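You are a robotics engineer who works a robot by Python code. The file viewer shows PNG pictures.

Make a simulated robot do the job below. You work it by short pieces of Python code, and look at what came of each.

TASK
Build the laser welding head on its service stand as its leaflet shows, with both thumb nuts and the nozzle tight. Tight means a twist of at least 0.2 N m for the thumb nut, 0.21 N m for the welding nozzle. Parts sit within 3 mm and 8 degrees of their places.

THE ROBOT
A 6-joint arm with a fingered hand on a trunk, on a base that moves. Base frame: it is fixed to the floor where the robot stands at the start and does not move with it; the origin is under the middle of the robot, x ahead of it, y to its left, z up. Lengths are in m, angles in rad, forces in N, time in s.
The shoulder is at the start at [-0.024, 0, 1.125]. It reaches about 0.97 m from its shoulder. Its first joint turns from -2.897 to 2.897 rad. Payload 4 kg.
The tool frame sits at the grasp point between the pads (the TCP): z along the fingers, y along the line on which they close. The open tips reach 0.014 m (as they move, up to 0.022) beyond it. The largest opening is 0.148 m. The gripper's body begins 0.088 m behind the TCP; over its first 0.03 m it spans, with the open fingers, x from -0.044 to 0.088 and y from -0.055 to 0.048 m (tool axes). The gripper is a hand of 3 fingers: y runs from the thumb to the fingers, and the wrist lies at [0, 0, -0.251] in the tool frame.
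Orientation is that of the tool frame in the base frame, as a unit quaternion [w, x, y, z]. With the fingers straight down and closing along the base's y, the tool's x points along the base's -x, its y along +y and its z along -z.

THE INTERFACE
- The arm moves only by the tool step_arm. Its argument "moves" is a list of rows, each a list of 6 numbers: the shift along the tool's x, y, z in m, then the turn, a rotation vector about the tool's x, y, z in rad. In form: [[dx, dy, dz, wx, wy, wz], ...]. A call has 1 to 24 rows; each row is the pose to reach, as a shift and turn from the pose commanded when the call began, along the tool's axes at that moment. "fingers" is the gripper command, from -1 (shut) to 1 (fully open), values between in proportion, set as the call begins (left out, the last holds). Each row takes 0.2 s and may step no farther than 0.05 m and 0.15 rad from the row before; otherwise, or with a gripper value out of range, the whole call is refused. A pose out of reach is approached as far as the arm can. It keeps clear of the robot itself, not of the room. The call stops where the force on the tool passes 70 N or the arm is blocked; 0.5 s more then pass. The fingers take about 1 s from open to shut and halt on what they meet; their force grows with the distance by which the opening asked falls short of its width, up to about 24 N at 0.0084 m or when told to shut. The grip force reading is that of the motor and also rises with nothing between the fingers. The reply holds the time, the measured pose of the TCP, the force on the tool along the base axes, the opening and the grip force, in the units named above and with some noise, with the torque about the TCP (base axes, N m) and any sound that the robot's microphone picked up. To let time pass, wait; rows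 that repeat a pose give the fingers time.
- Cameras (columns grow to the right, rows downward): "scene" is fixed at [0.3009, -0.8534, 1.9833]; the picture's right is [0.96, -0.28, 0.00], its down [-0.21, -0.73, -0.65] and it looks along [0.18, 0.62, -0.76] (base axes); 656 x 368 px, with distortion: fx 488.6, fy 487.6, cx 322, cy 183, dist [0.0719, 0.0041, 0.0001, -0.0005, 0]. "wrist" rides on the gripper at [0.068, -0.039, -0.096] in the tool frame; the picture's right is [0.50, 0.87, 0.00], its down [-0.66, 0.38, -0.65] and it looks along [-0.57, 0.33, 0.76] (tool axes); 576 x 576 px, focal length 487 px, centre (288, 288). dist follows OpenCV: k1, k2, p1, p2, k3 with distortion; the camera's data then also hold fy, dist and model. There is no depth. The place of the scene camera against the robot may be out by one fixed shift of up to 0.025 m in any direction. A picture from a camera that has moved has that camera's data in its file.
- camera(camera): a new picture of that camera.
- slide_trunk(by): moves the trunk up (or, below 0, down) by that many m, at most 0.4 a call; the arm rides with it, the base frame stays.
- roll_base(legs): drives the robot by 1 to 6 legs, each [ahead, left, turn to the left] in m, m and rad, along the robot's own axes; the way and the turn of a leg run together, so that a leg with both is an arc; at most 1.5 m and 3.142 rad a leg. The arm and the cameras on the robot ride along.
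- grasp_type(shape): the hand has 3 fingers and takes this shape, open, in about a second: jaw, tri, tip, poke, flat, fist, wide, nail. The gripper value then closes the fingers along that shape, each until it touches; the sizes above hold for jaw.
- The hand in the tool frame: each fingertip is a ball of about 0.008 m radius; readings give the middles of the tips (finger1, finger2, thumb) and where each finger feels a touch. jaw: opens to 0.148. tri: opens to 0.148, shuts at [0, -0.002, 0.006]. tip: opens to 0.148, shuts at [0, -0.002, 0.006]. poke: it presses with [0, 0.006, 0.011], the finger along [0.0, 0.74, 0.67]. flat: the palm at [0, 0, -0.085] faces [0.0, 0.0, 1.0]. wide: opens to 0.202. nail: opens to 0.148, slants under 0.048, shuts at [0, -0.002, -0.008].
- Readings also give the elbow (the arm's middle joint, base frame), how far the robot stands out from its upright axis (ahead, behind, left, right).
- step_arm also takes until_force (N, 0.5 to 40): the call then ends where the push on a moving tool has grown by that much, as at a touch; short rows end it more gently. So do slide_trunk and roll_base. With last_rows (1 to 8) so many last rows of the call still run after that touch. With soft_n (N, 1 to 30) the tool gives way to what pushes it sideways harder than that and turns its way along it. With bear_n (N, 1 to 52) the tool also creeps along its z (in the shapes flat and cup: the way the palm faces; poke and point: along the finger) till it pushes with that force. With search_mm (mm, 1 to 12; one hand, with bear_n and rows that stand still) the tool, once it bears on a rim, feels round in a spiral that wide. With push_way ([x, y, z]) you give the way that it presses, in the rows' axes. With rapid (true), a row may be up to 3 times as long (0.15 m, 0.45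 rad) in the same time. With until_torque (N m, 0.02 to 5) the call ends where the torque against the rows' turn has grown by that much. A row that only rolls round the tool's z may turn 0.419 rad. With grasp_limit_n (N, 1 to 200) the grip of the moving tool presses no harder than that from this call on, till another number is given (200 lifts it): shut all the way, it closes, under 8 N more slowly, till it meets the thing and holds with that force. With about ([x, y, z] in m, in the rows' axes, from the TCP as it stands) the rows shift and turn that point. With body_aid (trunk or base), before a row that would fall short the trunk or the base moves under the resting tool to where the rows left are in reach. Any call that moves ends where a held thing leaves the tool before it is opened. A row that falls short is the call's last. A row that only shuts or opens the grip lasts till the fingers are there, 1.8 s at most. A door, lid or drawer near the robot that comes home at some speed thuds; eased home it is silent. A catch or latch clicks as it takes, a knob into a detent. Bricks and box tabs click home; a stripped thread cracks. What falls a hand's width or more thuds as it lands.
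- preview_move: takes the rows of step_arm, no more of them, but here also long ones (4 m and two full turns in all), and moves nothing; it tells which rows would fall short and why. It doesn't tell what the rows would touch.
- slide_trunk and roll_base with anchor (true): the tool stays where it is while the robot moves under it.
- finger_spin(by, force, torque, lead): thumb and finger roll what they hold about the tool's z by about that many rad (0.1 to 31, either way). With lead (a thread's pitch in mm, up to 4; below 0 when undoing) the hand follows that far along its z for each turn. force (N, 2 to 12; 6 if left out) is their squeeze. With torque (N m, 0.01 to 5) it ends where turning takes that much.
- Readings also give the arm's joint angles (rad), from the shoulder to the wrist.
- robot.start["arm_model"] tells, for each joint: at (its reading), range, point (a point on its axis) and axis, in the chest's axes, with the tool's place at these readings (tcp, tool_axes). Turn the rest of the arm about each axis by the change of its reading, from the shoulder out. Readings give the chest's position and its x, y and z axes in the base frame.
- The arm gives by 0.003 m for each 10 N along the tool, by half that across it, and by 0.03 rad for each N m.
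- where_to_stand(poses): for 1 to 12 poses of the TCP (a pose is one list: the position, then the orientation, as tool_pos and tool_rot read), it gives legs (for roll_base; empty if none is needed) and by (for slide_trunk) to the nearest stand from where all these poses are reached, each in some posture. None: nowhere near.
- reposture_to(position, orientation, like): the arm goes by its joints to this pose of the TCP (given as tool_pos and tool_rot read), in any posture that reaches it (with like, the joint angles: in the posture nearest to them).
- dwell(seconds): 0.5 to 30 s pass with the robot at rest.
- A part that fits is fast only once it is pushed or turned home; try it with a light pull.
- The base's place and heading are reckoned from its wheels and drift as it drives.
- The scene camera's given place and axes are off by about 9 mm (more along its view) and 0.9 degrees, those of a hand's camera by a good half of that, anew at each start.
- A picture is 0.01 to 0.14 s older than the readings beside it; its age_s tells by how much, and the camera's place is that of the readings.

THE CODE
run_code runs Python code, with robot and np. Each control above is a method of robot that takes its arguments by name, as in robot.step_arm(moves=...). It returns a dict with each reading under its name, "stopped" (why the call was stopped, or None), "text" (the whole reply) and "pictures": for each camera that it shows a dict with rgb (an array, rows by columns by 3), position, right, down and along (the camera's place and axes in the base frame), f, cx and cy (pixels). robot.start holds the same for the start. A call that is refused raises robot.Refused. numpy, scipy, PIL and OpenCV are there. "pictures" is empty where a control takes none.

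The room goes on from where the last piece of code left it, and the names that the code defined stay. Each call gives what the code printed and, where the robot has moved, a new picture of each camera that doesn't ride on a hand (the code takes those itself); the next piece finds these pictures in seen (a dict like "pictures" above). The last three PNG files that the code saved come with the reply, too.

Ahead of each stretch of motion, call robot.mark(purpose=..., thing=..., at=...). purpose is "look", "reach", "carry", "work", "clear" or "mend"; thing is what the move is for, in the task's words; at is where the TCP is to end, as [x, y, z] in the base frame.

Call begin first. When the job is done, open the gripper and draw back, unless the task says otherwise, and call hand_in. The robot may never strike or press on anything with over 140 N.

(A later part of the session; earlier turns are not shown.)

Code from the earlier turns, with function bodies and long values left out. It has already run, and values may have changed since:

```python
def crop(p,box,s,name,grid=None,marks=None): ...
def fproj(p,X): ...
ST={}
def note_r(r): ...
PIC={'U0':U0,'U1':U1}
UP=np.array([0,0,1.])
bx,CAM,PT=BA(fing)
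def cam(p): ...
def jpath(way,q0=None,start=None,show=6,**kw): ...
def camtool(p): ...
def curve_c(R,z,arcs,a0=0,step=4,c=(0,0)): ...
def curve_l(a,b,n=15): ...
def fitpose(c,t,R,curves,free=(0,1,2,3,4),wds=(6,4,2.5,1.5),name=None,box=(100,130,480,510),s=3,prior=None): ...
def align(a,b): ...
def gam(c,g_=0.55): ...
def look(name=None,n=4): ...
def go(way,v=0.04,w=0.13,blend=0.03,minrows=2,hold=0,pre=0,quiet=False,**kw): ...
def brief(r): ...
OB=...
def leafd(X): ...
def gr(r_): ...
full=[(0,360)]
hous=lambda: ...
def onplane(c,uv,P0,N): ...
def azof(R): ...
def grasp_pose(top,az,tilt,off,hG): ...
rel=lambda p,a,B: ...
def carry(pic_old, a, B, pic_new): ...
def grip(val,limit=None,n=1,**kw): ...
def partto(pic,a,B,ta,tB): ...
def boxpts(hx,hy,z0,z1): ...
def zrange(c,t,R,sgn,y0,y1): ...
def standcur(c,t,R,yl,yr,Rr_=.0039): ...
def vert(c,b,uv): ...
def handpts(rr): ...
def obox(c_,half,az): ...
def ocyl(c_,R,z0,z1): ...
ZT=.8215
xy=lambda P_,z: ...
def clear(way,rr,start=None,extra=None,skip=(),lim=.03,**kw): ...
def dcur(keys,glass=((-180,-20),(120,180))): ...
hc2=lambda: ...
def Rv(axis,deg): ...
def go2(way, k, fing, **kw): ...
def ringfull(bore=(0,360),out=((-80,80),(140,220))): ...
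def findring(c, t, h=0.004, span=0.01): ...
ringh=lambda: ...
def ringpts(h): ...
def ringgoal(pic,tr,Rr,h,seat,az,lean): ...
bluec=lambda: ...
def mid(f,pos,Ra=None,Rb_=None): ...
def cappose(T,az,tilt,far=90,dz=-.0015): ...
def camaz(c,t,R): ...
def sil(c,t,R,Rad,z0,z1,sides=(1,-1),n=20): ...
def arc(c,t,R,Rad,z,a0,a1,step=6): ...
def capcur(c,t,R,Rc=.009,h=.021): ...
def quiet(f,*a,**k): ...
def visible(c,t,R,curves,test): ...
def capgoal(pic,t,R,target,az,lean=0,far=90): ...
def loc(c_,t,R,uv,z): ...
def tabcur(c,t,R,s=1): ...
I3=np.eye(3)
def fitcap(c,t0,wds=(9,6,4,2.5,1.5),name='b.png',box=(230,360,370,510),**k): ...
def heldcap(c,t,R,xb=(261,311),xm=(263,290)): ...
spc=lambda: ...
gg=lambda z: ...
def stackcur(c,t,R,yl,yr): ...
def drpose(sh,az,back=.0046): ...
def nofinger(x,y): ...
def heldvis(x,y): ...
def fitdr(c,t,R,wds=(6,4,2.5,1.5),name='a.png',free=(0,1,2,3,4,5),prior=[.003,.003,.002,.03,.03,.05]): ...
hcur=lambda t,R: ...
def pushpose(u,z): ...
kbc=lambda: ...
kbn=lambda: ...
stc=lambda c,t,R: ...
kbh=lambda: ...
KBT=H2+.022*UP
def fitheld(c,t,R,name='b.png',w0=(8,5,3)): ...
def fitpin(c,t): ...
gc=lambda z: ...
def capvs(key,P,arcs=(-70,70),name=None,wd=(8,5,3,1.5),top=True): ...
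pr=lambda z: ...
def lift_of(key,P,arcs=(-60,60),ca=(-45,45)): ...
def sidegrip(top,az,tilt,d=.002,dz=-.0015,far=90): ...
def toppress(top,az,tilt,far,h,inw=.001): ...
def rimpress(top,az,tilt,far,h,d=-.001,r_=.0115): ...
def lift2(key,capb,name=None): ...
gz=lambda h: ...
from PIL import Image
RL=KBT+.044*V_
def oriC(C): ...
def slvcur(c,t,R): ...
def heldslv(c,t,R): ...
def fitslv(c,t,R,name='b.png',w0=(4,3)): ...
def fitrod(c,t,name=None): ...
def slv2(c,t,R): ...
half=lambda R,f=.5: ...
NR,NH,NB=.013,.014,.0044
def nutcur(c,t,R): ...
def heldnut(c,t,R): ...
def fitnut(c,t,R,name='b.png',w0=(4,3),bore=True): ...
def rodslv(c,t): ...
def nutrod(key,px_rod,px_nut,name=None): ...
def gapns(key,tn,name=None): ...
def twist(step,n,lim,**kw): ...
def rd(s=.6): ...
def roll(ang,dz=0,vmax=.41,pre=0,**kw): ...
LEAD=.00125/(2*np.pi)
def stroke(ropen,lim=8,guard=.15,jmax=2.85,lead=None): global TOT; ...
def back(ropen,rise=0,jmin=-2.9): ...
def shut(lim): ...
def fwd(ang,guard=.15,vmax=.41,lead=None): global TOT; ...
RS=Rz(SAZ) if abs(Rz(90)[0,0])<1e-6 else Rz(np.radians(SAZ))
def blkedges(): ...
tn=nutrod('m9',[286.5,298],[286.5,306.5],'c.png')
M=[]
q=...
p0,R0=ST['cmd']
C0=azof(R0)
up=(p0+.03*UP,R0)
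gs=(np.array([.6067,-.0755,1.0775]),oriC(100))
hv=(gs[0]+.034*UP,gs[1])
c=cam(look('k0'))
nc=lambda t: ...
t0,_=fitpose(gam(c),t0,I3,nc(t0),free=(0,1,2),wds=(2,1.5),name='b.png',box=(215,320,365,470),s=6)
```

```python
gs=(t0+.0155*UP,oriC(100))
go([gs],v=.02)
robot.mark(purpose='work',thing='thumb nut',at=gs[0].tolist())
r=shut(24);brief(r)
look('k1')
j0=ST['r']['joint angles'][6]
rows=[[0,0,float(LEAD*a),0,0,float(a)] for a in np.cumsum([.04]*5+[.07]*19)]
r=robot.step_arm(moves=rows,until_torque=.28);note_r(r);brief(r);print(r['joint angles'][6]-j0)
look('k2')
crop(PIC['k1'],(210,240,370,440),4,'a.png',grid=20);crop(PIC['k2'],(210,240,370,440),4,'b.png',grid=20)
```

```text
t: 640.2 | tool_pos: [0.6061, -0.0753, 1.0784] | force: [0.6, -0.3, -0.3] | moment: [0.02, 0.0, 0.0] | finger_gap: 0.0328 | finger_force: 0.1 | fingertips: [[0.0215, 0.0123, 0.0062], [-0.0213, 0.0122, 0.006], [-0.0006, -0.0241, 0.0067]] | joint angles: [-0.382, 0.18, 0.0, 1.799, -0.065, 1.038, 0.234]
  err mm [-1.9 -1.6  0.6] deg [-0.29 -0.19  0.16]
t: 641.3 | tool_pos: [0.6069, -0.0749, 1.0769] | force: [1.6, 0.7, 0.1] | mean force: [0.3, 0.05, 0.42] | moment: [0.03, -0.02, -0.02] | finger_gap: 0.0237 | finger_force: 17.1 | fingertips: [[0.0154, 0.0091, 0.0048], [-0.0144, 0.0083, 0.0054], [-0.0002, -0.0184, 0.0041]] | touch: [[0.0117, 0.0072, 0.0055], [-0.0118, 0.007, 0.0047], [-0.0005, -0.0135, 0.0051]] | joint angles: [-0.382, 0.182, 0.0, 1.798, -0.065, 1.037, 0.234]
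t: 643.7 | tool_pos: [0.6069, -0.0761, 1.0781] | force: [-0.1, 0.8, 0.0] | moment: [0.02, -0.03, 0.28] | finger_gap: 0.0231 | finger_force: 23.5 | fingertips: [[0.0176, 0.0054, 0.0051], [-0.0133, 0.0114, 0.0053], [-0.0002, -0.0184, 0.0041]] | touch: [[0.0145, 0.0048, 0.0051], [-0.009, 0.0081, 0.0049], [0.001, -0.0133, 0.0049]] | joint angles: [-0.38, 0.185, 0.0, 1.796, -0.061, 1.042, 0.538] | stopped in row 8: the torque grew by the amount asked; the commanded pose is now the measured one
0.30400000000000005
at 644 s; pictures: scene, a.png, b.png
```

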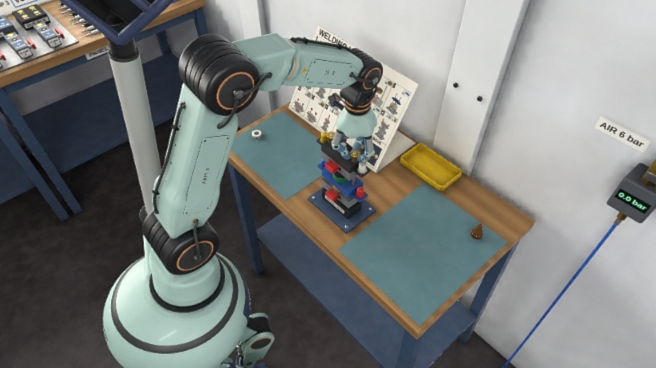

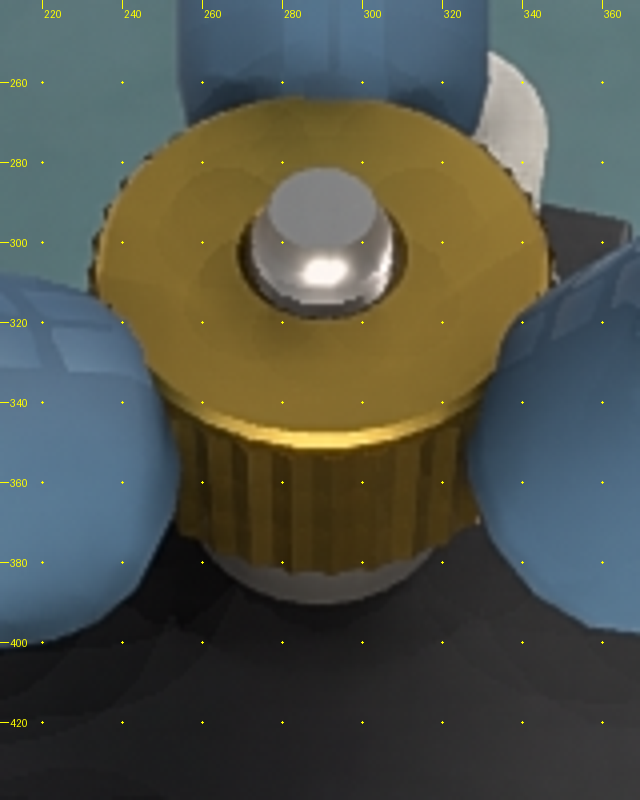

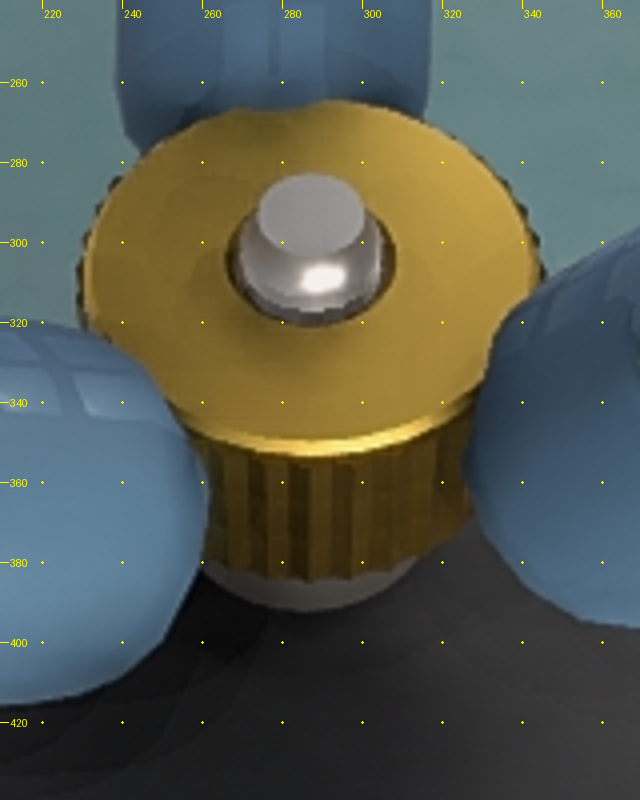

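```python
OB['nutR']=ocyl(np.array([.6067,-.0752]),.0134,1.0617,1.0757);OB['nutL']=ocyl(np.array([.5692,.0046]),.0134,1.0628,1.0768)
def cl1(pose,rr,keys=('nutL','nutR','rodL','rodR')):
    P_,Rd,lab=handpts(rr);X=pose[0]+P_@pose[1].T;out=[]
    for k in keys:
        d=OB[k](X)-Rd;j=np.argmin(d);out.append((round(d[j]*1000,1),k,lab[j]))
    return min(out)
for C in range(100,260,5):
    print(C,[cl1((KBT+(.0163+h)*UP,oriC(C)),rr) for rr,h in((.0215,0),(.0245,0),(.0245,.003))])
```

```text
100 [(np.float64(-8.9), 'nutR', 'f20'), (np.float64(-8.9), 'nutR', 'f20'), (np.float64(-8.0), 'nutR', 'f20')]
105 [(np.float64(-7.2), 'nutR', 'f20'), (np.float64(-8.4), 'nutR', 'f20'), (np.float64(-6.2), 'nutR', 'f20')]
110 [(np.float64(-4.8), 'nutR', 'f20'), (np.float64(-5.6), 'nutR', 'f20'), (np.float64(-4.5), 'nutR', 'f20')]
115 [(np.float64(-2.2), 'nutR', 'f20'), (np.float64(-2.7), 'nutR', 'f20'), (np.float64(-2.2), 'nutL', 'f10')]
120 [(np.float64(-4.6), 'nutL', 'f10'), (np.float64(-5.4), 'nutL', 'f10'), (np.float64(-4.9), 'nutL', 'f10')]
125 [(np.float64(-7.0), 'nutL', 'f10'), (np.float64(-8.2), 'nutL', 'f10'), (np.float64(-6.9), 'nutL', 'f10')]
130 [(np.float64(-9.1), 'nutL', 'f10'), (np.float64(-10.0), 'nutL', 'f10'), (np.float64(-7.8), 'nutL', 'f10')]
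135 [(np.float64(-10.0), 'nutL', 'f10'), (np.float64(-10.0), 'nutL', 'f10'), (np.float64(-9.1), 'nutL', 'f10')]
140 [(np.float64(-10.0), 'nutL', 'f10'), (np.float64(-10.0), 'nutL', 'f10'), (np.float64(-9.6), 'nutL', 'f10')]
145 [(np.float64(-10.0), 'nutL', 'f10'), (np.float64(-10.0), 'nutL', 'f10'), (np.float64(-9.2), 'nutL', 'f10')]
150 [(np.float64(-10.0), 'nutL', 'f10'), (np.float64(-10.0), 'nutL', 'f10'), (np.float64(-9.6), 'nutL', 'f10')]
155 [(np.float64(-10.0), 'nutL', 'f10'), (np.float64(-10.0), 'nutL', 'f10'), (np.float64(-9.1), 'nutL', 'f10')]
160 [(np.float64(-9.0), 'nutL', 'f10'), (np.float64(-10.0), 'nutL', 'f10'), (np.float64(-7.8), 'nutL', 'f10')]
165 [(np.float64(-7.0), 'nutL', 'f10'), (np.float64(-8.1), 'nutL', 'f10'), (np.float64(-6.9), 'nutL', 'f10')]
170 [(np.float64(-4.5), 'nutL', 'f10'), (np.float64(-5.3), 'nutL', 'f10'), (np.float64(-4.9), 'nutL', 'f10')]
175 [(np.float64(-1.9), 'nutL', 'f10'), (np.float64(-2.3), 'nutL', 'f10'), (np.float64(-2.1), 'nutL', 'f10')]
180 [(np.float64(-2.0), 'nutR', 'th0'), (np.float64(-3.1), 'nutR', 'th0'), (np.float64(-2.3), 'nutR', 'th0')]
185 [(np.float64(-3.7), 'nutR', 'th0'), (np.float64(-4.9), 'nutR', 'th0'), (np.float64(-4.1), 'nutR', 'th0')]
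190 [(np.float64(-4.9), 'nutR', 'th0'), (np.float64(-6.0), 'nutR', 'th0'), (np.float64(-5.6), 'nutR', 'th0')]
195 [(np.float64(-5.6), 'nutR', 'th0'), (np.float64(-6.6), 'nutR', 'th0'), (np.float64(-6.6), 'nutR', 'th0')]
200 [(np.float64(-5.8), 'nutR', 'th0'), (np.float64(-6.9), 'nutR', 'th0'), (np.float64(-6.9), 'nutR', 'th0')]
205 [(np.float64(-5.6), 'nutR', 'th0'), (np.float64(-6.7), 'nutR', 'th0'), (np.float64(-6.7), 'nutR', 'th0')]
210 [(np.float64(-5.8), 'nutR', 'th0'), (np.float64(-6.9), 'nutR', 'th0'), (np.float64(-6.9), 'nutR', 'th0')]
215 [(np.float64(-5.6), 'nutR', 'th0'), (np.float64(-6.7), 'nutR', 'th0'), (np.float64(-6.7), 'nutR', 'th0')]
220 [(np.float64(-5.0), 'nutR', 'th0'), (np.float64(-6.1), 'nutR', 'th0'), (np.float64(-5.8), 'nutR', 'th0')]
225 [(np.float64(-3.9), 'nutR', 'th0'), (np.float64(-5.1), 'nutR', 'th0'), (np.float64(-4.4), 'nutR', 'th0')]
230 [(np.float64(-2.3), 'nutR', 'th0'), (np.float64(-3.4), 'nutR', 'th0'), (np.float64(-2.6), 'nutR', 'th0')]
235 [(np.float64(-2.0), 'nutL', 'f20'), (np.float64(-2.4), 'nutL', 'f20'), (np.float64(-2.2), 'nutL', 'f20')]
240 [(np.float64(-4.6), 'nutL', 'f20'), (np.float64(-5.4), 'nutL', 'f20'), (np.float64(-4.9), 'nutL', 'f20')]
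245 [(np.float64(-7.0), 'nutL', 'f20'), (np.float64(-8.2), 'nutL', 'f20'), (np.float64(-6.9), 'nutL', 'f20')]
250 [(np.float64(-9.1), 'nutL', 'f20'), (np.float64(-10.0), 'nutL', 'f20'), (np.float64(-7.8), 'nutL', 'f20')]
255 [(np.float64(-10.0), 'nutL', 'f20'), (np.float64(-10.0), 'nutL', 'f20'), (np.float64(-9.1), 'nutL', 'f20')]
at 644 s; pictures: none, as the robot has not moved
```

```python
f=lambda x:(float(x[0]),x[1],x[2])
for h in (0,.003,.006,.008,.010,.012,.014):
    best=[]
    for rr in(.0205,.0215,.024):
        L=[(cl1((KBT+(.0163+h)*UP,oriC(C)),rr)[0],C) for C in np.arange(170,186,1)]
        best.append((float(max(L)[0]),int(max(L)[1])))
    print(h,best)
c_=cam(PIC['m2']);uv=fproj(c_,xy(PT['white'],ZT+.006))[0];crop(PIC['m2'],(int(uv[0])-30,int(uv[1])-30,int(uv[0])+30,int(uv[1])+30),12,'a.png',grid=10)
c_=cam(PIC['n5']);uv=fproj(c_,xy(PT['noz'],ZT+.02))[0];crop(PIC['n5'],(int(uv[0])-35,int(uv[1])-40,int(uv[0])+35,int(uv[1])+40),11,'b.png',grid=10)
print([k for k in PIC if 20<fproj(cam(PIC[k]),xy(PT['noz'],ZT+.02))[0][0]<556 and 20<fproj(cam(PIC[k]),xy(PT['noz'],ZT+.02))[0][1]<556 and np.linalg.norm(PIC[k]['position']-PT['noz'])<.33 and (PT['noz']-PIC[k]['position'])@PIC[k]['along']>0])
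```

```text
0 [(-0.7, 177), (-0.8, 177), (-1.6, 177)]
0.003 [(0.1, 179), (-0.1, 178), (-0.9, 177)]
0.006 [(0.9, 178), (0.5, 177), (-0.3, 177)]
0.008 [(1.6, 178), (1.3, 178), (0.3, 178)]
0.01 [(2.2, 178), (1.8, 178), (0.7, 177)]
0.012 [(2.9, 178), (2.5, 177), (1.3, 177)]
0.014 [(3.7, 178), (3.1, 178), (2.0, 177)]
['g1', 'g2', 'g3', 'g4', 'e1', 'e2', 'e3']
at 644 s; pictures: a.png, b.png
```

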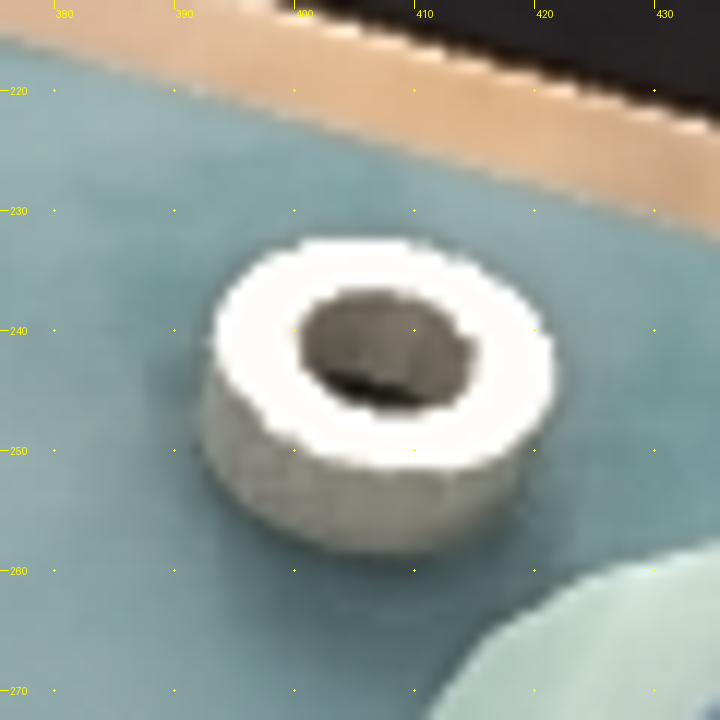

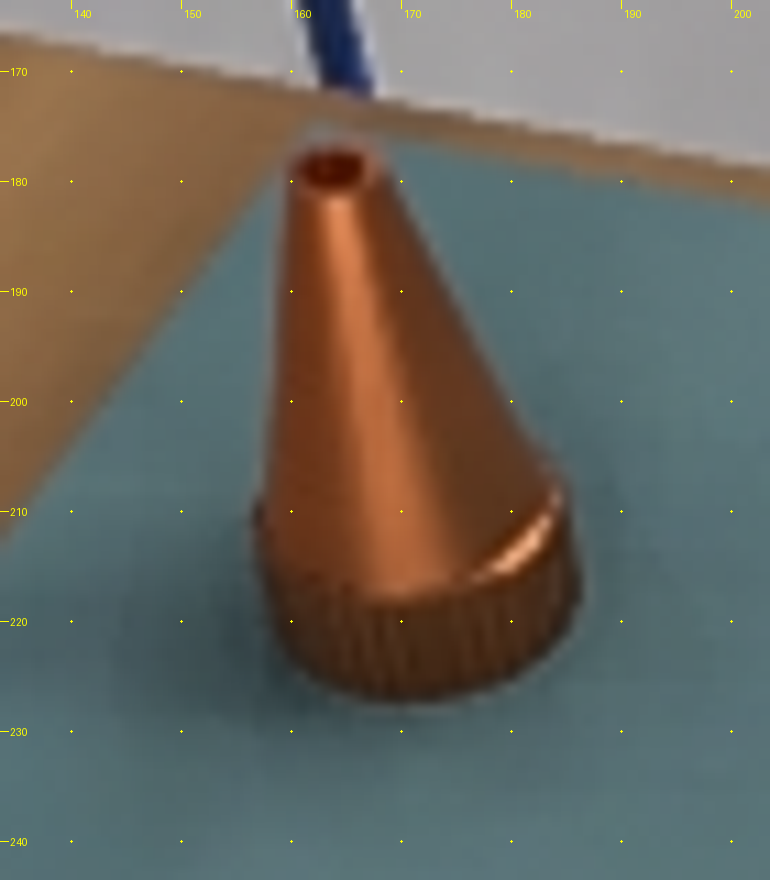

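```python
p0,R0=ST['cmd'];C0=azof(R0);print(C0)
up=(p0+.034*UP,R0)
gs=(xy(PT['white'],.8209+.0163),oriC(177));hv=(gs[0]+.048*UP,gs[1])
way=[(np.array([.57,-.02,1.12]),oriC(C0+15)),(np.array([.48,.15,1.08]),oriC(C0+55)),(np.array([.42,.31,.95]),oriC(170)),hv]
jpath(way,start=up);clear(way,.031,start=up,lim=.05);clear([gs],.031,start=hv,lim=.08)
robot.mark(purpose='clear',thing='thumb nut',at=up[0].tolist())
grip(gr(.0245),limit=200)
go([up],v=.02)
robot.mark(purpose='reach',thing='white ceramic ring',at=gs[0].tolist())
go(way,v=.045,fingers=gr(.031))
c=cam(look('w0'))
Image.fromarray(PIC['w0']['rgb']).save('a.png')
uv=fproj(c,xy(PT['white'],ZT+.007))[0];print(uv)
crop(PIC['w0'],(int(uv[0])-75,int(uv[1])-75,int(uv[0])+75,int(uv[1])+75),6,'b.png',grid=20)
```

```text
82.36507371008226
rows 17 bad 0 min|j5| 0.91 max step [0.08 0.08 0.   0.07 0.01 0.09 0.06] end [-1.17  0.87  0.    1.31 -0.16  0.91 -0.25]
clear {'rodL': (14, 'f20', 4.75), 'rodR': (20, 'f20', 1.5), 'white': (40, 'f10', 17.0), 'kbS': (41, 'f20', 5.0), 'kbT': (48, 'f20', 6.0), 'studS': (26, 'f20', 3.5), 'ycapS': (26, 'f20', 5.75), 'wcapS': (36, 'f20', 0.0), 'slL': (29, 'f20', 5.0), 'slR': (36, 'f20', 1.25), 'nutR': (23, 'f20', 1.0), 'nutL': (15, 'f20', 5.0)}
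clear {'white': (7, 'f20', 2.0)}
t: 645.0 | tool_pos: [0.6069, -0.0762, 1.0782] | force: [-0.2, 0.0, 0.2] | mean force: [0.39, -0.3, 0.12] | moment: [-0.01, -0.02, 0.02] | finger_gap: 0.0334 | finger_force: 0.0 | fingertips: [[0.0213, 0.0114, 0.0053], [-0.0205, 0.0134, 0.0042], [0.0001, -0.0249, 0.0058]] | joint angles: [-0.38, 0.185, 0.0, 1.796, -0.061, 1.044, 0.546]
t: 645.9 | tool_pos: [0.6048, -0.0762, 1.1117] | force: [-0.2, 0.7, 0.7] | moment: [-0.01, -0.01, 0.0] | finger_gap: 0.0319 | finger_force: 0.2 | fingertips: [[0.0208, 0.0127, 0.0049], [-0.0208, 0.0118, 0.0054], [0.0001, -0.0249, 0.0058]] | joint angles: [-0.386, 0.15, 0.0, 1.738, -0.059, 1.134, 0.546]
  err mm [0.6 0.4 1. ] deg [ 0.01 -0.04 -0.46]
t: 649.6 | tool_pos: [0.4132, 0.3325, 0.8848] | force: [-0.2, 0.6, 0.8] | moment: [0.01, 0.01, -0.03] | finger_gap: 0.0453 | finger_force: 0.0 | fingertips: [[0.026, 0.015, 0.0061], [-0.0268, 0.0149, 0.0065], [0.0005, -0.0311, 0.0064]] | joint angles: [-1.171, 0.881, 0.0, 1.302, -0.152, 0.916, -0.253]
  err mm [ 1.8  1.4 -1.2] deg [-0.1   0.31 -0.49]
[293.204  417.0407]
at 650 s; pictures: scene, a.png, b.png
```

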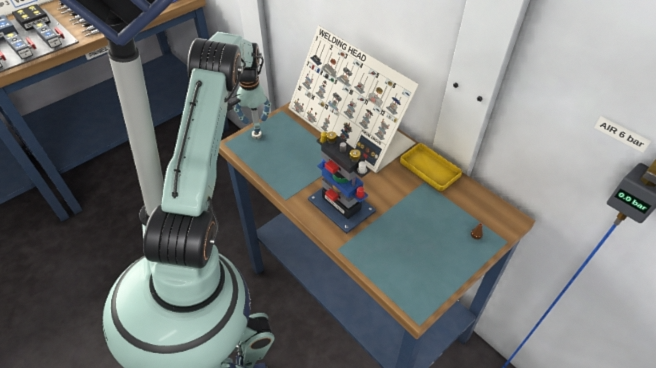

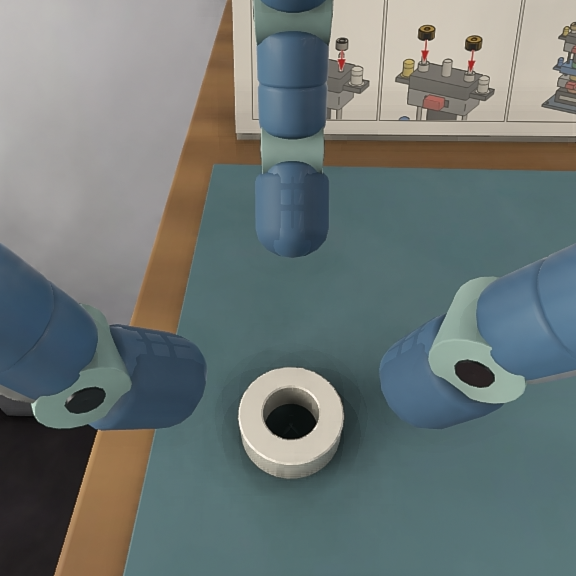

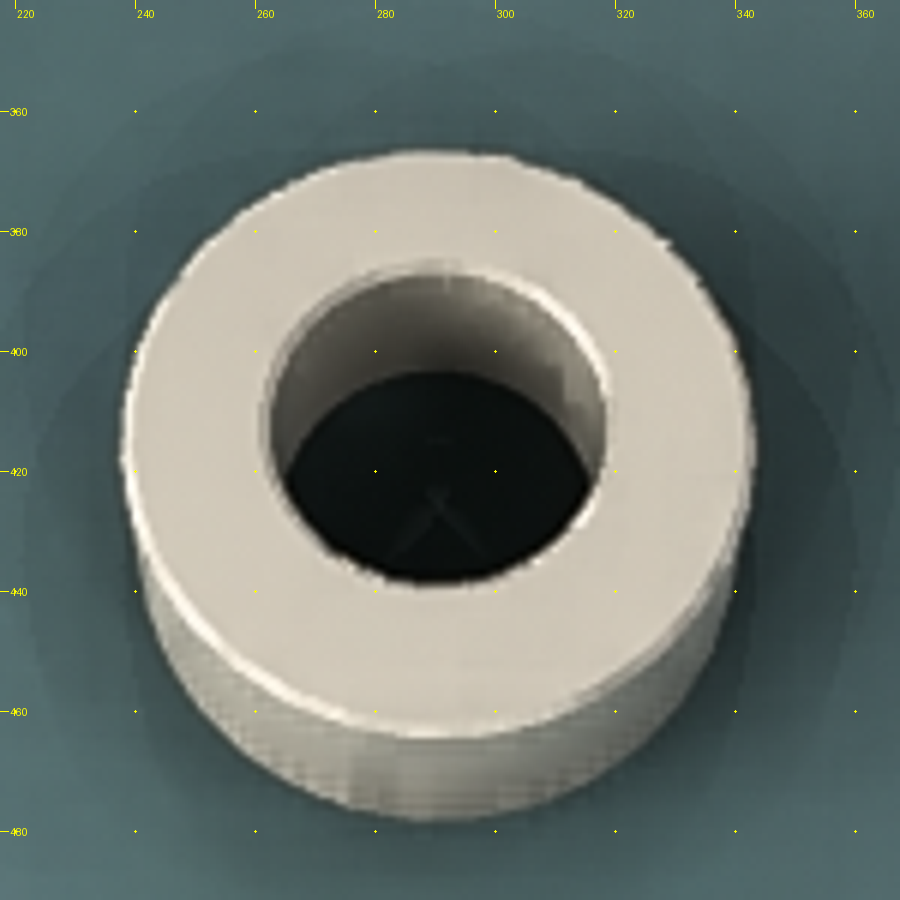

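```python
WRr,WH,WB=.016,.012,.0085
def wcur(c,t,R): return arc(c,t,R,WRr,WH-.0004,85,275,3)+[curve_c(WB,WH-.0003,full,step=6)]+arc(c,t,R,WRr,.0004,-70,70,3)+arc(c,t,R,WB,.0003,125,235,6)
t0=xy(PT['white'],.8209)
t0,_=fitpose(c,t0,I3,wcur(c,t0,I3),free=(0,1),wds=(8,5,3,2))
t0,_=fitpose(c,t0,I3,wcur(c,t0,I3),free=(0,1,2),wds=(2,1.5),name='b.png',box=(220,350,360,490),s=6)
for k in range(4): fitpose(c,t0,I3,[wcur(c,t0,I3)[k]],free=(2,),wds=(2,1.5))
```

```text
fit [0.4102 0.3312 0.8209] rot [0. 0. 0.] med 0.1 p80 0.2 sd [0. 0.]
fit [0.4101 0.3312 0.821 ] rot [0. 0. 0.] med 0.1 p80 0.19 sd [0.0001 0.     0.0002]
fit [0.4101 0.3312 0.821 ] rot [0. 0. 0.] med 0.14 p80 0.22 sd [0.0001]
fit [0.4101 0.3312 0.821 ] rot [0. 0. 0.] med 0.09 p80 0.18 sd [0.0001]
fit [0.4101 0.3312 0.8211] rot [0. 0. 0.] med 0.06 p80 0.11 sd [0.0001]
fit [0.4101 0.3312 0.8213] rot [0. 0. 0.] med 0.05 p80 0.07 sd [0.0001]
at 650 s; pictures: b.png
```

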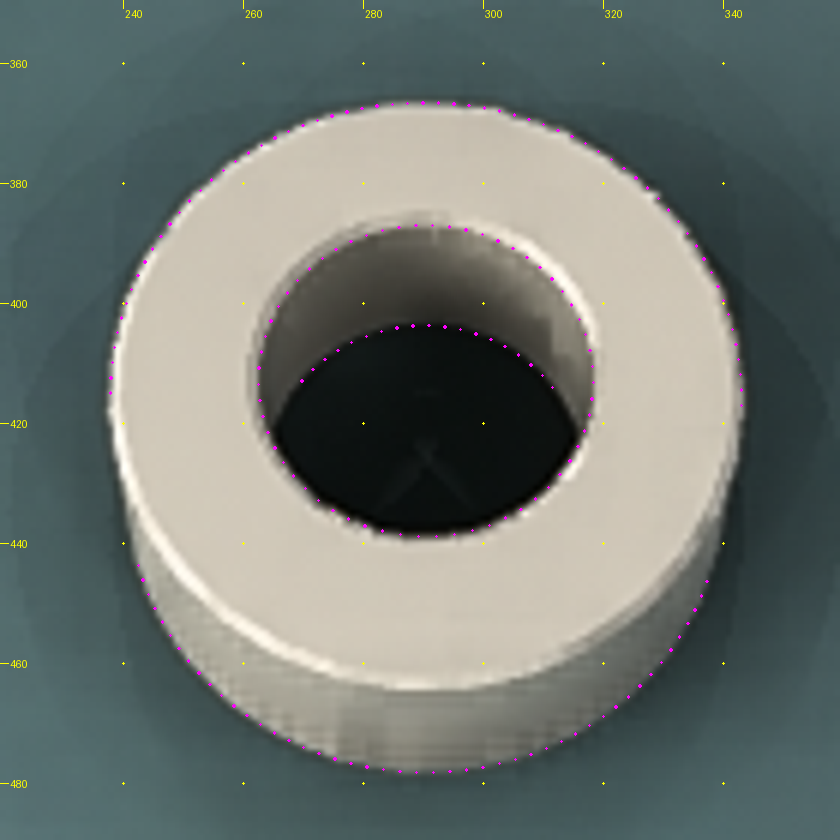

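```python
gs=(t0+.0160*UP,oriC(177))
go([(gs[0]+.007*UP,gs[1])],v=.025,quiet=True)
c=cam(look('w1'))
t1,_=fitpose(c,t0,I3,wcur(c,t0,I3),free=(0,1),wds=(8,5,3,2))
t1,_=fitpose(c,t1,I3,wcur(c,t1,I3),free=(0,1,2),wds=(2,1.5))
gs=(t1+.0160*UP,oriC(177))
r=go([gs],v=.004,until_force=2.5)
r=grip(-1,limit=7)
if r['finger_force']<5: r=grip(-1,limit=7)
c=cam(look('w2'))
def heldw(c,t,R):
    x0=fproj(c,t+R@[0,0,.003])[0][0]
    return visible(c,t,R,arc(c,t,R,WRr,.0004,-80,80,2),lambda x,y:abs(x-x0)<34)+visible(c,t,R,arc(c,t,R,WRr,WH-.0004,90,270,3),lambda x,y:y<308 and abs(x-x0)>25)+[curve_c(WB,WH-.0003,full,step=6)]+arc(c,t,R,WB,.0003,140,220,6)
def fitw(c,t,R,name='b.png',w0=(4,3)):
    t,R=fitpose(c,t,R,heldw(c,t,R),free=(0,1,2,3,4),wds=w0,prior=[.003,.003,.0004,.02,.02,.05])
    return fitpose(c,t,R,heldw(c,t,R),free=(0,1,2,3,4),wds=(2,1.5),name=name,box=(200,240,380,410),s=5,prior=[.003,.003,.001,.05,.05,.05])
p_,Q=camtool(PIC['w2'])
t1=p_+Q@np.array([0,.0005,.016])
t1,_=fitpose(c,t1,I3,heldw(c,t1,I3),free=(0,1),wds=(8,6,4))
th,Rh=fitw(c,t1,I3)
print(rel(PIC['w2'],th,Rh)[0],np.degrees(Rh[:2,2]))
```

```text
err mm [ 1.3 -0.5 -0.9] deg [-0.29 -0.17  0.15]
fit [0.4116 0.3294 0.821 ] rot [0. 0. 0.] med 0.43 p80 0.93 sd [0.     0.0001]
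fit [0.4108 0.329  0.8222] rot [0. 0. 0.] med 0.13 p80 0.27 sd [0.0001 0.     0.0001]
t: 651.2 | tool_pos: [0.4103, 0.3309, 0.8385] | force: [-0.4, 0.6, 0.6] | moment: [-0.03, -0.01, -0.01] | finger_gap: 0.0453 | finger_force: 0.1 | fingertips: [[0.026, 0.015, 0.0061], [-0.0268, 0.0149, 0.0065], [0.0005, -0.0311, 0.0064]] | joint angles: [-1.168, 0.946, 0.0, 1.321, -0.173, 0.822, -0.241]
  err mm [ 0.1  1.5 -0.1] deg [ 0.18 -0.32 -0.  ]
t: 652.6 | tool_pos: [0.4102, 0.3308, 0.8385] | force: [0.1, 0.5, 0.3] | mean force: [-0.01, 0.09, 0.29] | moment: [-0.01, -0.02, -0.02] | finger_gap: 0.027 | finger_force: 7.0 | fingertips: [[0.0199, 0.0112, 0.0071], [-0.0184, 0.0108, 0.0055], [-0.0002, -0.0207, 0.006]] | touch: [[0.0142, 0.009, 0.0064], [-0.0119, 0.0079, 0.005], [0.0002, -0.0158, 0.0063]] | joint angles: [-1.168, 0.946, 0.0, 1.321, -0.173, 0.822, -0.241]
fit [0.4114 0.3303 0.8223] rot [0. 0. 0.] med 0.26 p80 0.48 sd [0. 0.]
fit [0.4119 0.3305 0.8218] rot [ 0.34 -1.04  0.  ] med 0.14 p80 0.25 sd [0.0001 0.0001 0.0001 0.0046 0.004 ]
fit [0.4119 0.3305 0.8218] rot [ 0.05 -0.01  0.  ] med 0.11 p80 0.21 sd [0.0001 0.0001 0.0001 0.0052 0.0045]
[0.0002 0.0006 0.0165] [-1.0453 -0.3859]
at 653 s; pictures: scene, b.png
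```

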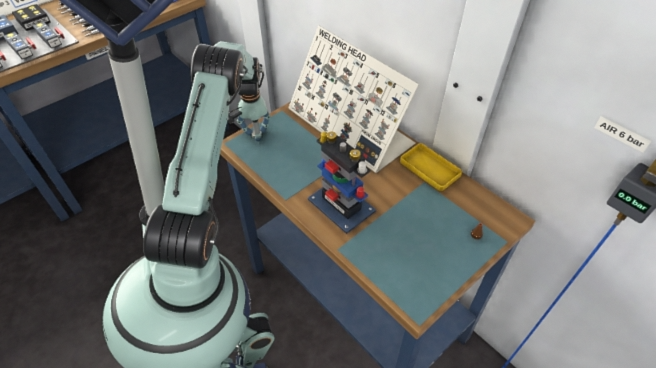

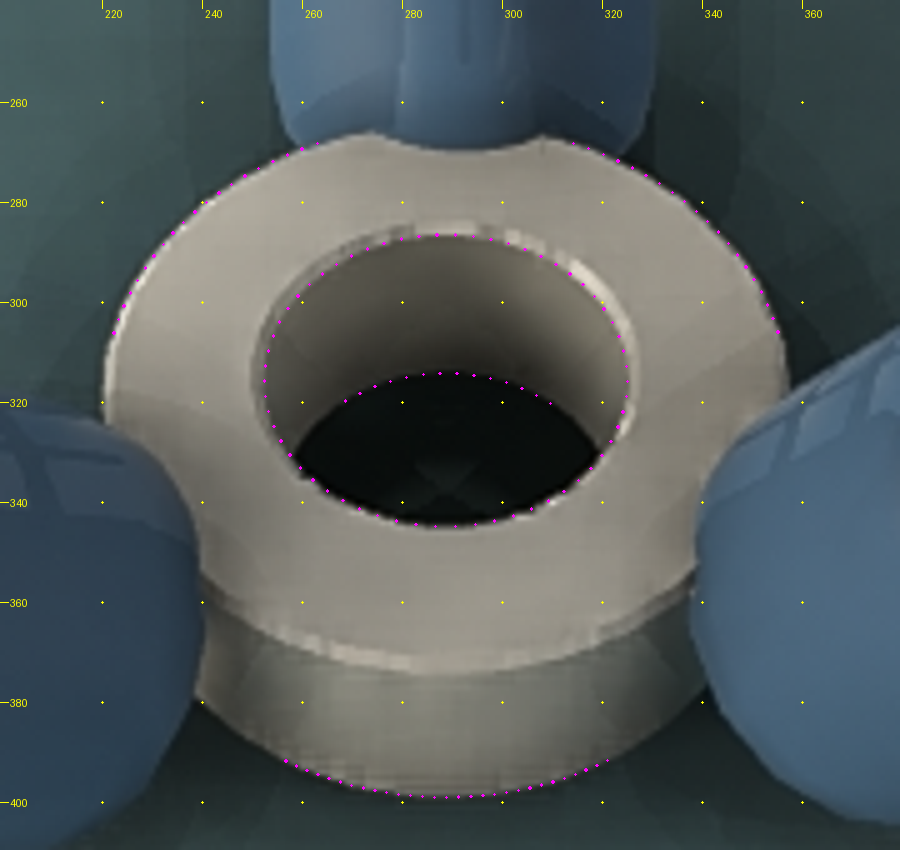

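```python
OB.pop('white',None)
KB2=KBT-.001*UP;STT=KB2+.024*UP
gl=capgoal(PIC['w2'],th,I3,KB2,177.5-90,far=90)
robot.mark(purpose='carry',thing='white ceramic ring',at=gl[0].tolist())
p0,R0=ST['cmd']
r=go([(p0+.015*UP,R0)],v=.008)
c=cam(look('w3'))
t2,R2=fitw(c,*carry(PIC['w2'],th,Rh,PIC['w3']))
q=rel(PIC['w3'],t2,R2)[0];print(q,np.degrees(R2[:2,2]))
if abs(q[2]-.0165)<.0012 and np.degrees(np.linalg.norm(R2[:2,2]))<4:
    hv=capgoal(PIC['w3'],t2,R2,STT+.052*UP,177.5-90,far=90)
    p0,R0=ST['cmd']
    way=[(p0+.035*UP,R0),mid(.6,[.50,.15,1.11],R0,hv[1]),mid(.9,[.56,.02,1.145],R0,hv[1]),hv]
    exw=np.array([[.016*np.cos(a),.016*np.sin(a),.0165] for a in np.linspace(0,6.28,12)])
    jpath(way);clear(way,.0215,extra=exw,lim=.06)
    go(way,v=.04)
    c=cam(look('w4'))
    t3,R3=fitw(c,*carry(PIC['w3'],t2,R2,PIC['w4']),name='c.png')
    print(rel(PIC['w4'],t3,R3)[0],np.degrees(R3[:2,2]))
    Image.fromarray(PIC['w4']['rgb']).save('a.png')
    crop(PIC['w4'],(220,380,360,500),6,'b.png',grid=20,marks=fproj(c,curve_c(.007,0,full,step=15)[0]+STT))
```

```text
t: 653.4 | tool_pos: [0.4102, 0.3313, 0.8528] | force: [0.5, 0.0, -0.2] | moment: [0.02, -0.03, -0.01] | finger_gap: 0.027 | finger_force: 6.9 | fingertips: [[0.0199, 0.0112, 0.0071], [-0.0184, 0.0108, 0.0055], [-0.0002, -0.0207, 0.006]] | touch: [[0.0135, 0.0084, 0.0064], [-0.012, 0.008, 0.0064], [0.0007, -0.0142, 0.0059]] | joint angles: [-1.169, 0.92, 0.0, 1.325, -0.169, 0.845, -0.243]
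  err mm [-1.5  1.  -0.3] deg [ 0.15 -0.05  0.08]
fit [0.4104 0.3326 0.8375] rot [ 0.19 -0.08  0.  ] med 0.11 p80 0.29 sd [0.0001 0.0001 0.0001 0.0052 0.0043]
fit [0.4104 0.3326 0.8374] rot [0.07 0.04 0.  ] med 0.08 p80 0.23 sd [0.0001 0.0001 0.0001 0.0058 0.0048]
[0.0002 0.0007 0.0166] [-1.14   -0.8031]
rows 16 bad 0 min|j5| 0.84 max step [0.08 0.08 0.   0.06 0.01 0.05 0.09] end [-0.49  0.14  0.    1.67 -0.07  1.24 -1.02]
clear {'rodL': (45, 'part', 13.25), 'rodR': (52, 'part', 16.0), 'studS': (51, 'part', 15.5), 'ycapS': (57, 'part', 12.25), 'nutR': (53, 'part', 16.0), 'nutL': (47, 'part', 13.0)}
t: 657.0 | tool_pos: [0.5897, -0.0382, 1.1453] | force: [1.2, -0.5, -0.2] | moment: [0.01, -0.02, -0.01] | finger_gap: 0.0271 | finger_force: 6.9 | fingertips: [[0.0185, 0.0113, 0.0061], [-0.0184, 0.0108, 0.0055], [0.0002, -0.02, 0.0041]] | touch: [[0.0143, 0.0087, 0.0056], [-0.0131, 0.0087, 0.0057], [0.0003, -0.0149, 0.0051]] | joint angles: [-0.483, 0.14, 0.0, 1.663, -0.065, 1.239, -1.025]
  err mm [ 1.1 -2.   0.9] deg [-0.    0.23 -0.23]
fit [ 0.5885 -0.0374  1.1273] rot [-0.67  0.69  0.  ] med 0.16 p80 0.32 sd [0.0001 0.0001 0.0001 0.0059 0.0047]
fit [ 0.5885 -0.0374  1.1273] rot [-0.08 -0.01  0.  ] med 0.14 p80 0.31 sd [0.0001 0.0001 0.0001 0.0064 0.0053]
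[0.     0.0009 0.0165] [0.9086 0.7498]
at 657 s; pictures: scene, c.png, a.png, b.png
```

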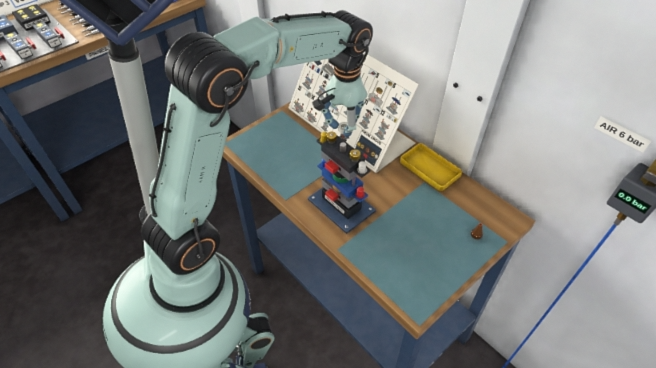

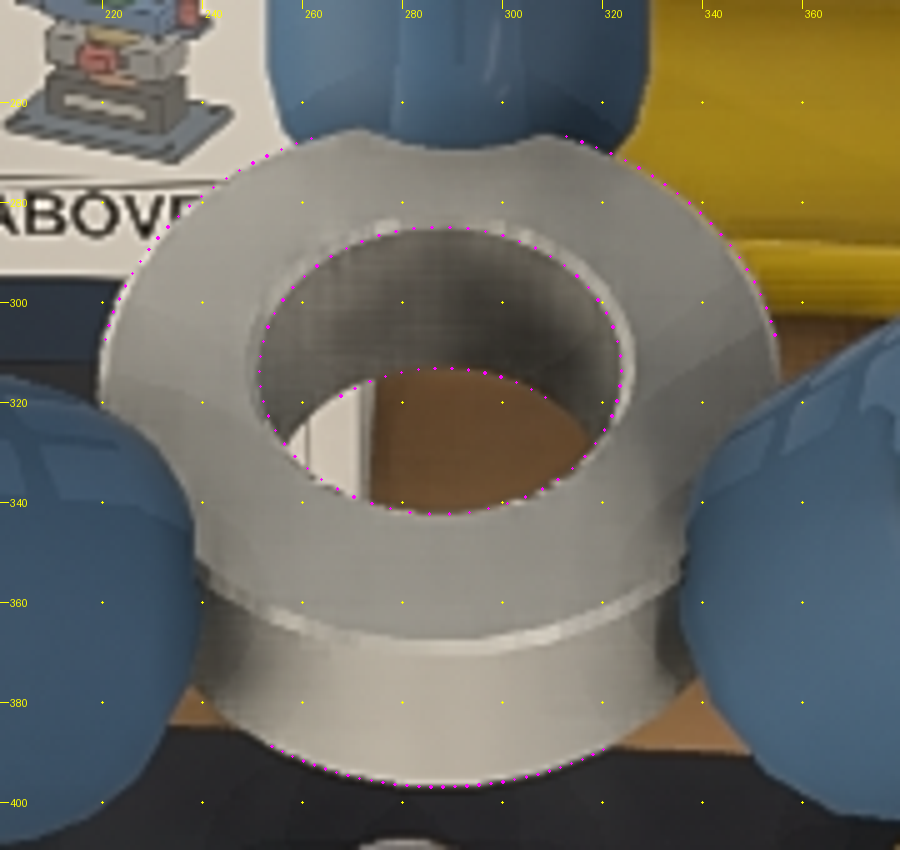

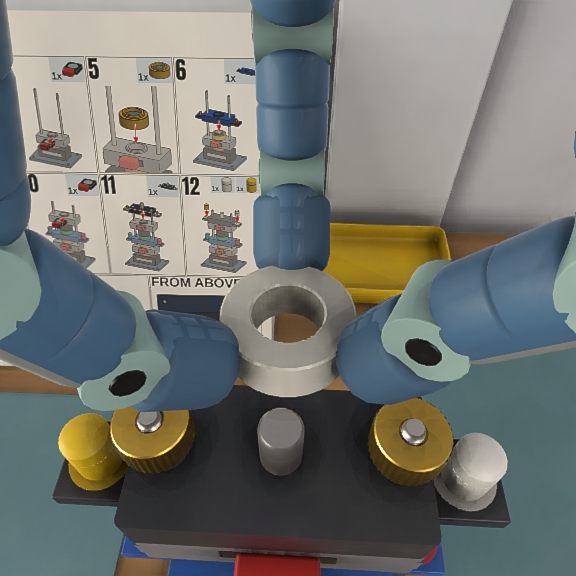

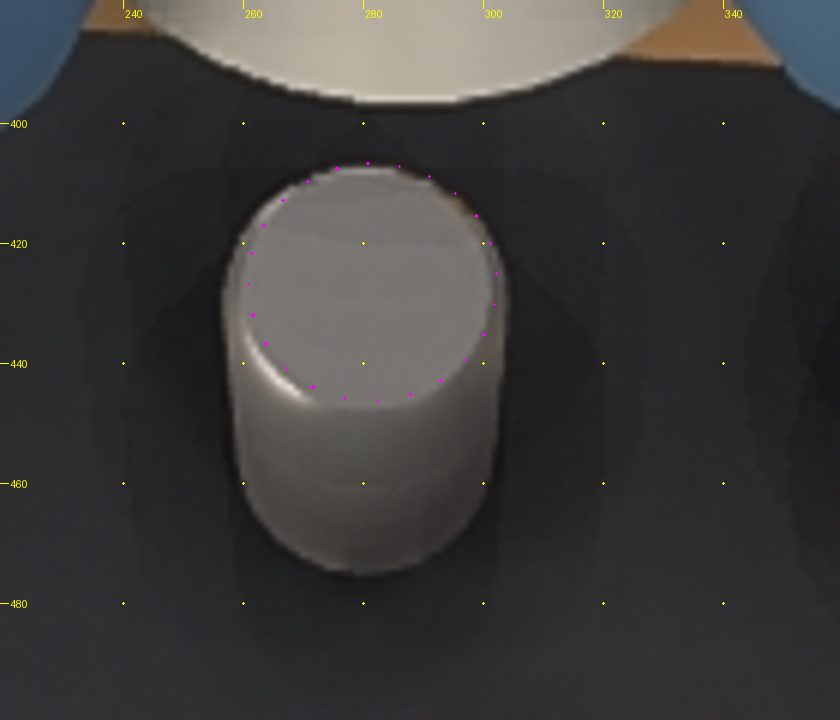

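```python
def studcur(c,t,R): return [curve_c(.007,.024,full,step=8)]+sil(c,t,R,.008,.002,.021)+arc(c,t,R,.008,.0003,-70,70,6)
ts,_=fitpose(gam(c),KB2,RS,studcur(c,KB2,RS),free=(0,1),wds=(5,3,2,1.5))
cs=studcur(c,ts,RS)+[curve_l([-.0277,.05,-.0003],[-.0277,-.05,-.0003],40),curve_l([.0277,.018,-.0003],[.0277,-.024,-.0003],20),curve_l([-.025,.0558,0],[-.014,.0558,0],10),curve_l([-.025,-.0558,0],[-.014,-.0558,0],10)]
tk,Rk=fitpose(gam(c),ts,RS,cs,free=(0,1,2,3,4,5),wds=(5,3,2,1.5),name='b.png',box=(40,370,520,570),s=2.5)
print('stud top',tk+Rk@[0,0,.024],'axis',np.degrees(Rk[:2,2]),azof(Rk))
for sg in(1,-1):
    n0=tk+Rk@[0,sg*.044,.0115]
    cs=visible(c,n0,I3,arc(c,n0,I3,NR,NH-.0007,-100,100,4)+arc(c,n0,I3,NR+.0002,.0008,-60,60,4),lambda x,y:y>412)
    q,_=fitpose(c,n0,I3,cs,free=(0,1,2),wds=(5,3,2,1.5));print(sg,Rk.T@(q-tk))
print(azof(ST['cmd'][1]),np.degrees(ST['cmd'][1][:2,2]))
```

```text
fit [ 0.5871 -0.0351  1.0504] rot [0. 0. 0.] med 0.2 p80 0.51 sd [0.0001 0.0001]
fit [ 0.5867 -0.0352  1.0516] rot [ 0.71  0.21 -0.12] med 0.13 p80 0.25 sd [0.0001 0.0001 0.0002 0.0029 0.0039 0.0041]
stud top [ 0.5869 -0.0354  1.0756] axis [ 0.4875 -0.5549] 24.78488593669213
fit [0.5683 0.0043 1.064 ] rot [0. 0. 0.] med 0.09 p80 0.18 sd [0.0002 0.0003 0.0008]
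1 [-0.0002  0.0437  0.0119]
fit [ 0.6054 -0.0753  1.0625] rot [0. 0. 0.] med 0.16 p80 0.25 sd [0.0003 0.0001 0.0008]
-1 [ 0.0001 -0.0441  0.0115]
177.20564808665313 [-1.0043 -0.4641]
at 657 s; pictures: b.png
```

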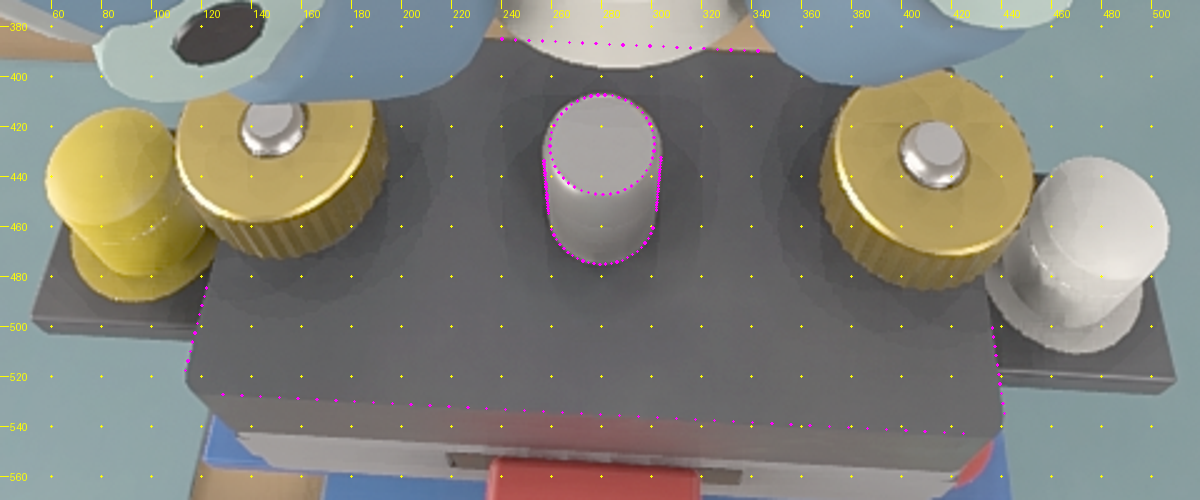

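```python
ns=Rk[:,2];stp=tk+Rk@[0,0,.024]
Bs=align(UP,ns);Br=align(UP,R3[:,2])
a=partto(PIC['w4'],t3,Br,stp+.003*ns,align(UP,(ns+UP)/np.linalg.norm(ns+UP)))
go([a],v=.025)
c=cam(look('w5'))
t4,R4=carry(PIC['w4'],t3,R3,PIC['w5'])
t4,R4=fitpose(c,t4,R4,heldw(c,t4,R4)[:-1],free=(0,1,2,3,4),wds=(3,2,1.5),prior=[.003,.003,.001,.02,.02,.05],name='c.png',box=(200,240,380,440),s=5)
cs=[curve_l([-.0277,.05,-.0003],[-.0277,-.05,-.0003],40),curve_l([-.025,.0558,0],[-.017,.0558,0],10),curve_l([-.025,-.0558,0],[-.017,-.0558,0],10)]+arc(c,tk,Rk,.008,.0003,-60,60,6)+visible(c,tk,Rk,arc(c,tk,Rk,.007,.024,130,230,6),lambda x,y:True)
tk2,Rk2=fitpose(gam(c),tk,Rk,cs,free=(0,1,2),wds=(6,4,2,1.5),name='b.png',box=(60,280,520,540),s=2.5)
print('ring-stud',(t4-tk2-Rk2@[0,0,.024])*1000,np.degrees(R4[:2,2]))
```

```text
t: 657.8 | tool_pos: [0.5884, -0.0353, 1.0948] | force: [0.2, 0.0, -0.2] | moment: [0.01, 0.05, 0.01] | finger_gap: 0.027 | finger_force: 6.2 | fingertips: [[0.0185, 0.0113, 0.0061], [-0.0184, 0.0108, 0.0055], [0.0002, -0.02, 0.0041]] | touch: [[0.0144, 0.0088, 0.0061], [-0.0123, 0.0082, 0.006], [0.0006, -0.0137, 0.0052]] | joint angles: [-0.478, 0.173, 0.0, 1.765, -0.059, 1.094, -1.025]
  err mm [ 0.9  1.4 -0.5] deg [-0.39  0.24  0.08]
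fit [ 0.5872 -0.0343  1.0787] rot [0.06 0.41 0.  ] med 0.15 p80 0.25 sd [0.0001 0.0001 0.0001 0.0059 0.0051]
fit [ 0.5872 -0.0347  1.0522] rot [0. 0. 0.] med 0.15 p80 0.6 sd [0.0001 0.     0.0001]
ring-stud [-0.2159  0.6794  2.4927] [0.8993 0.0543]
at 658 s; pictures: scene, c.png, b.png
```

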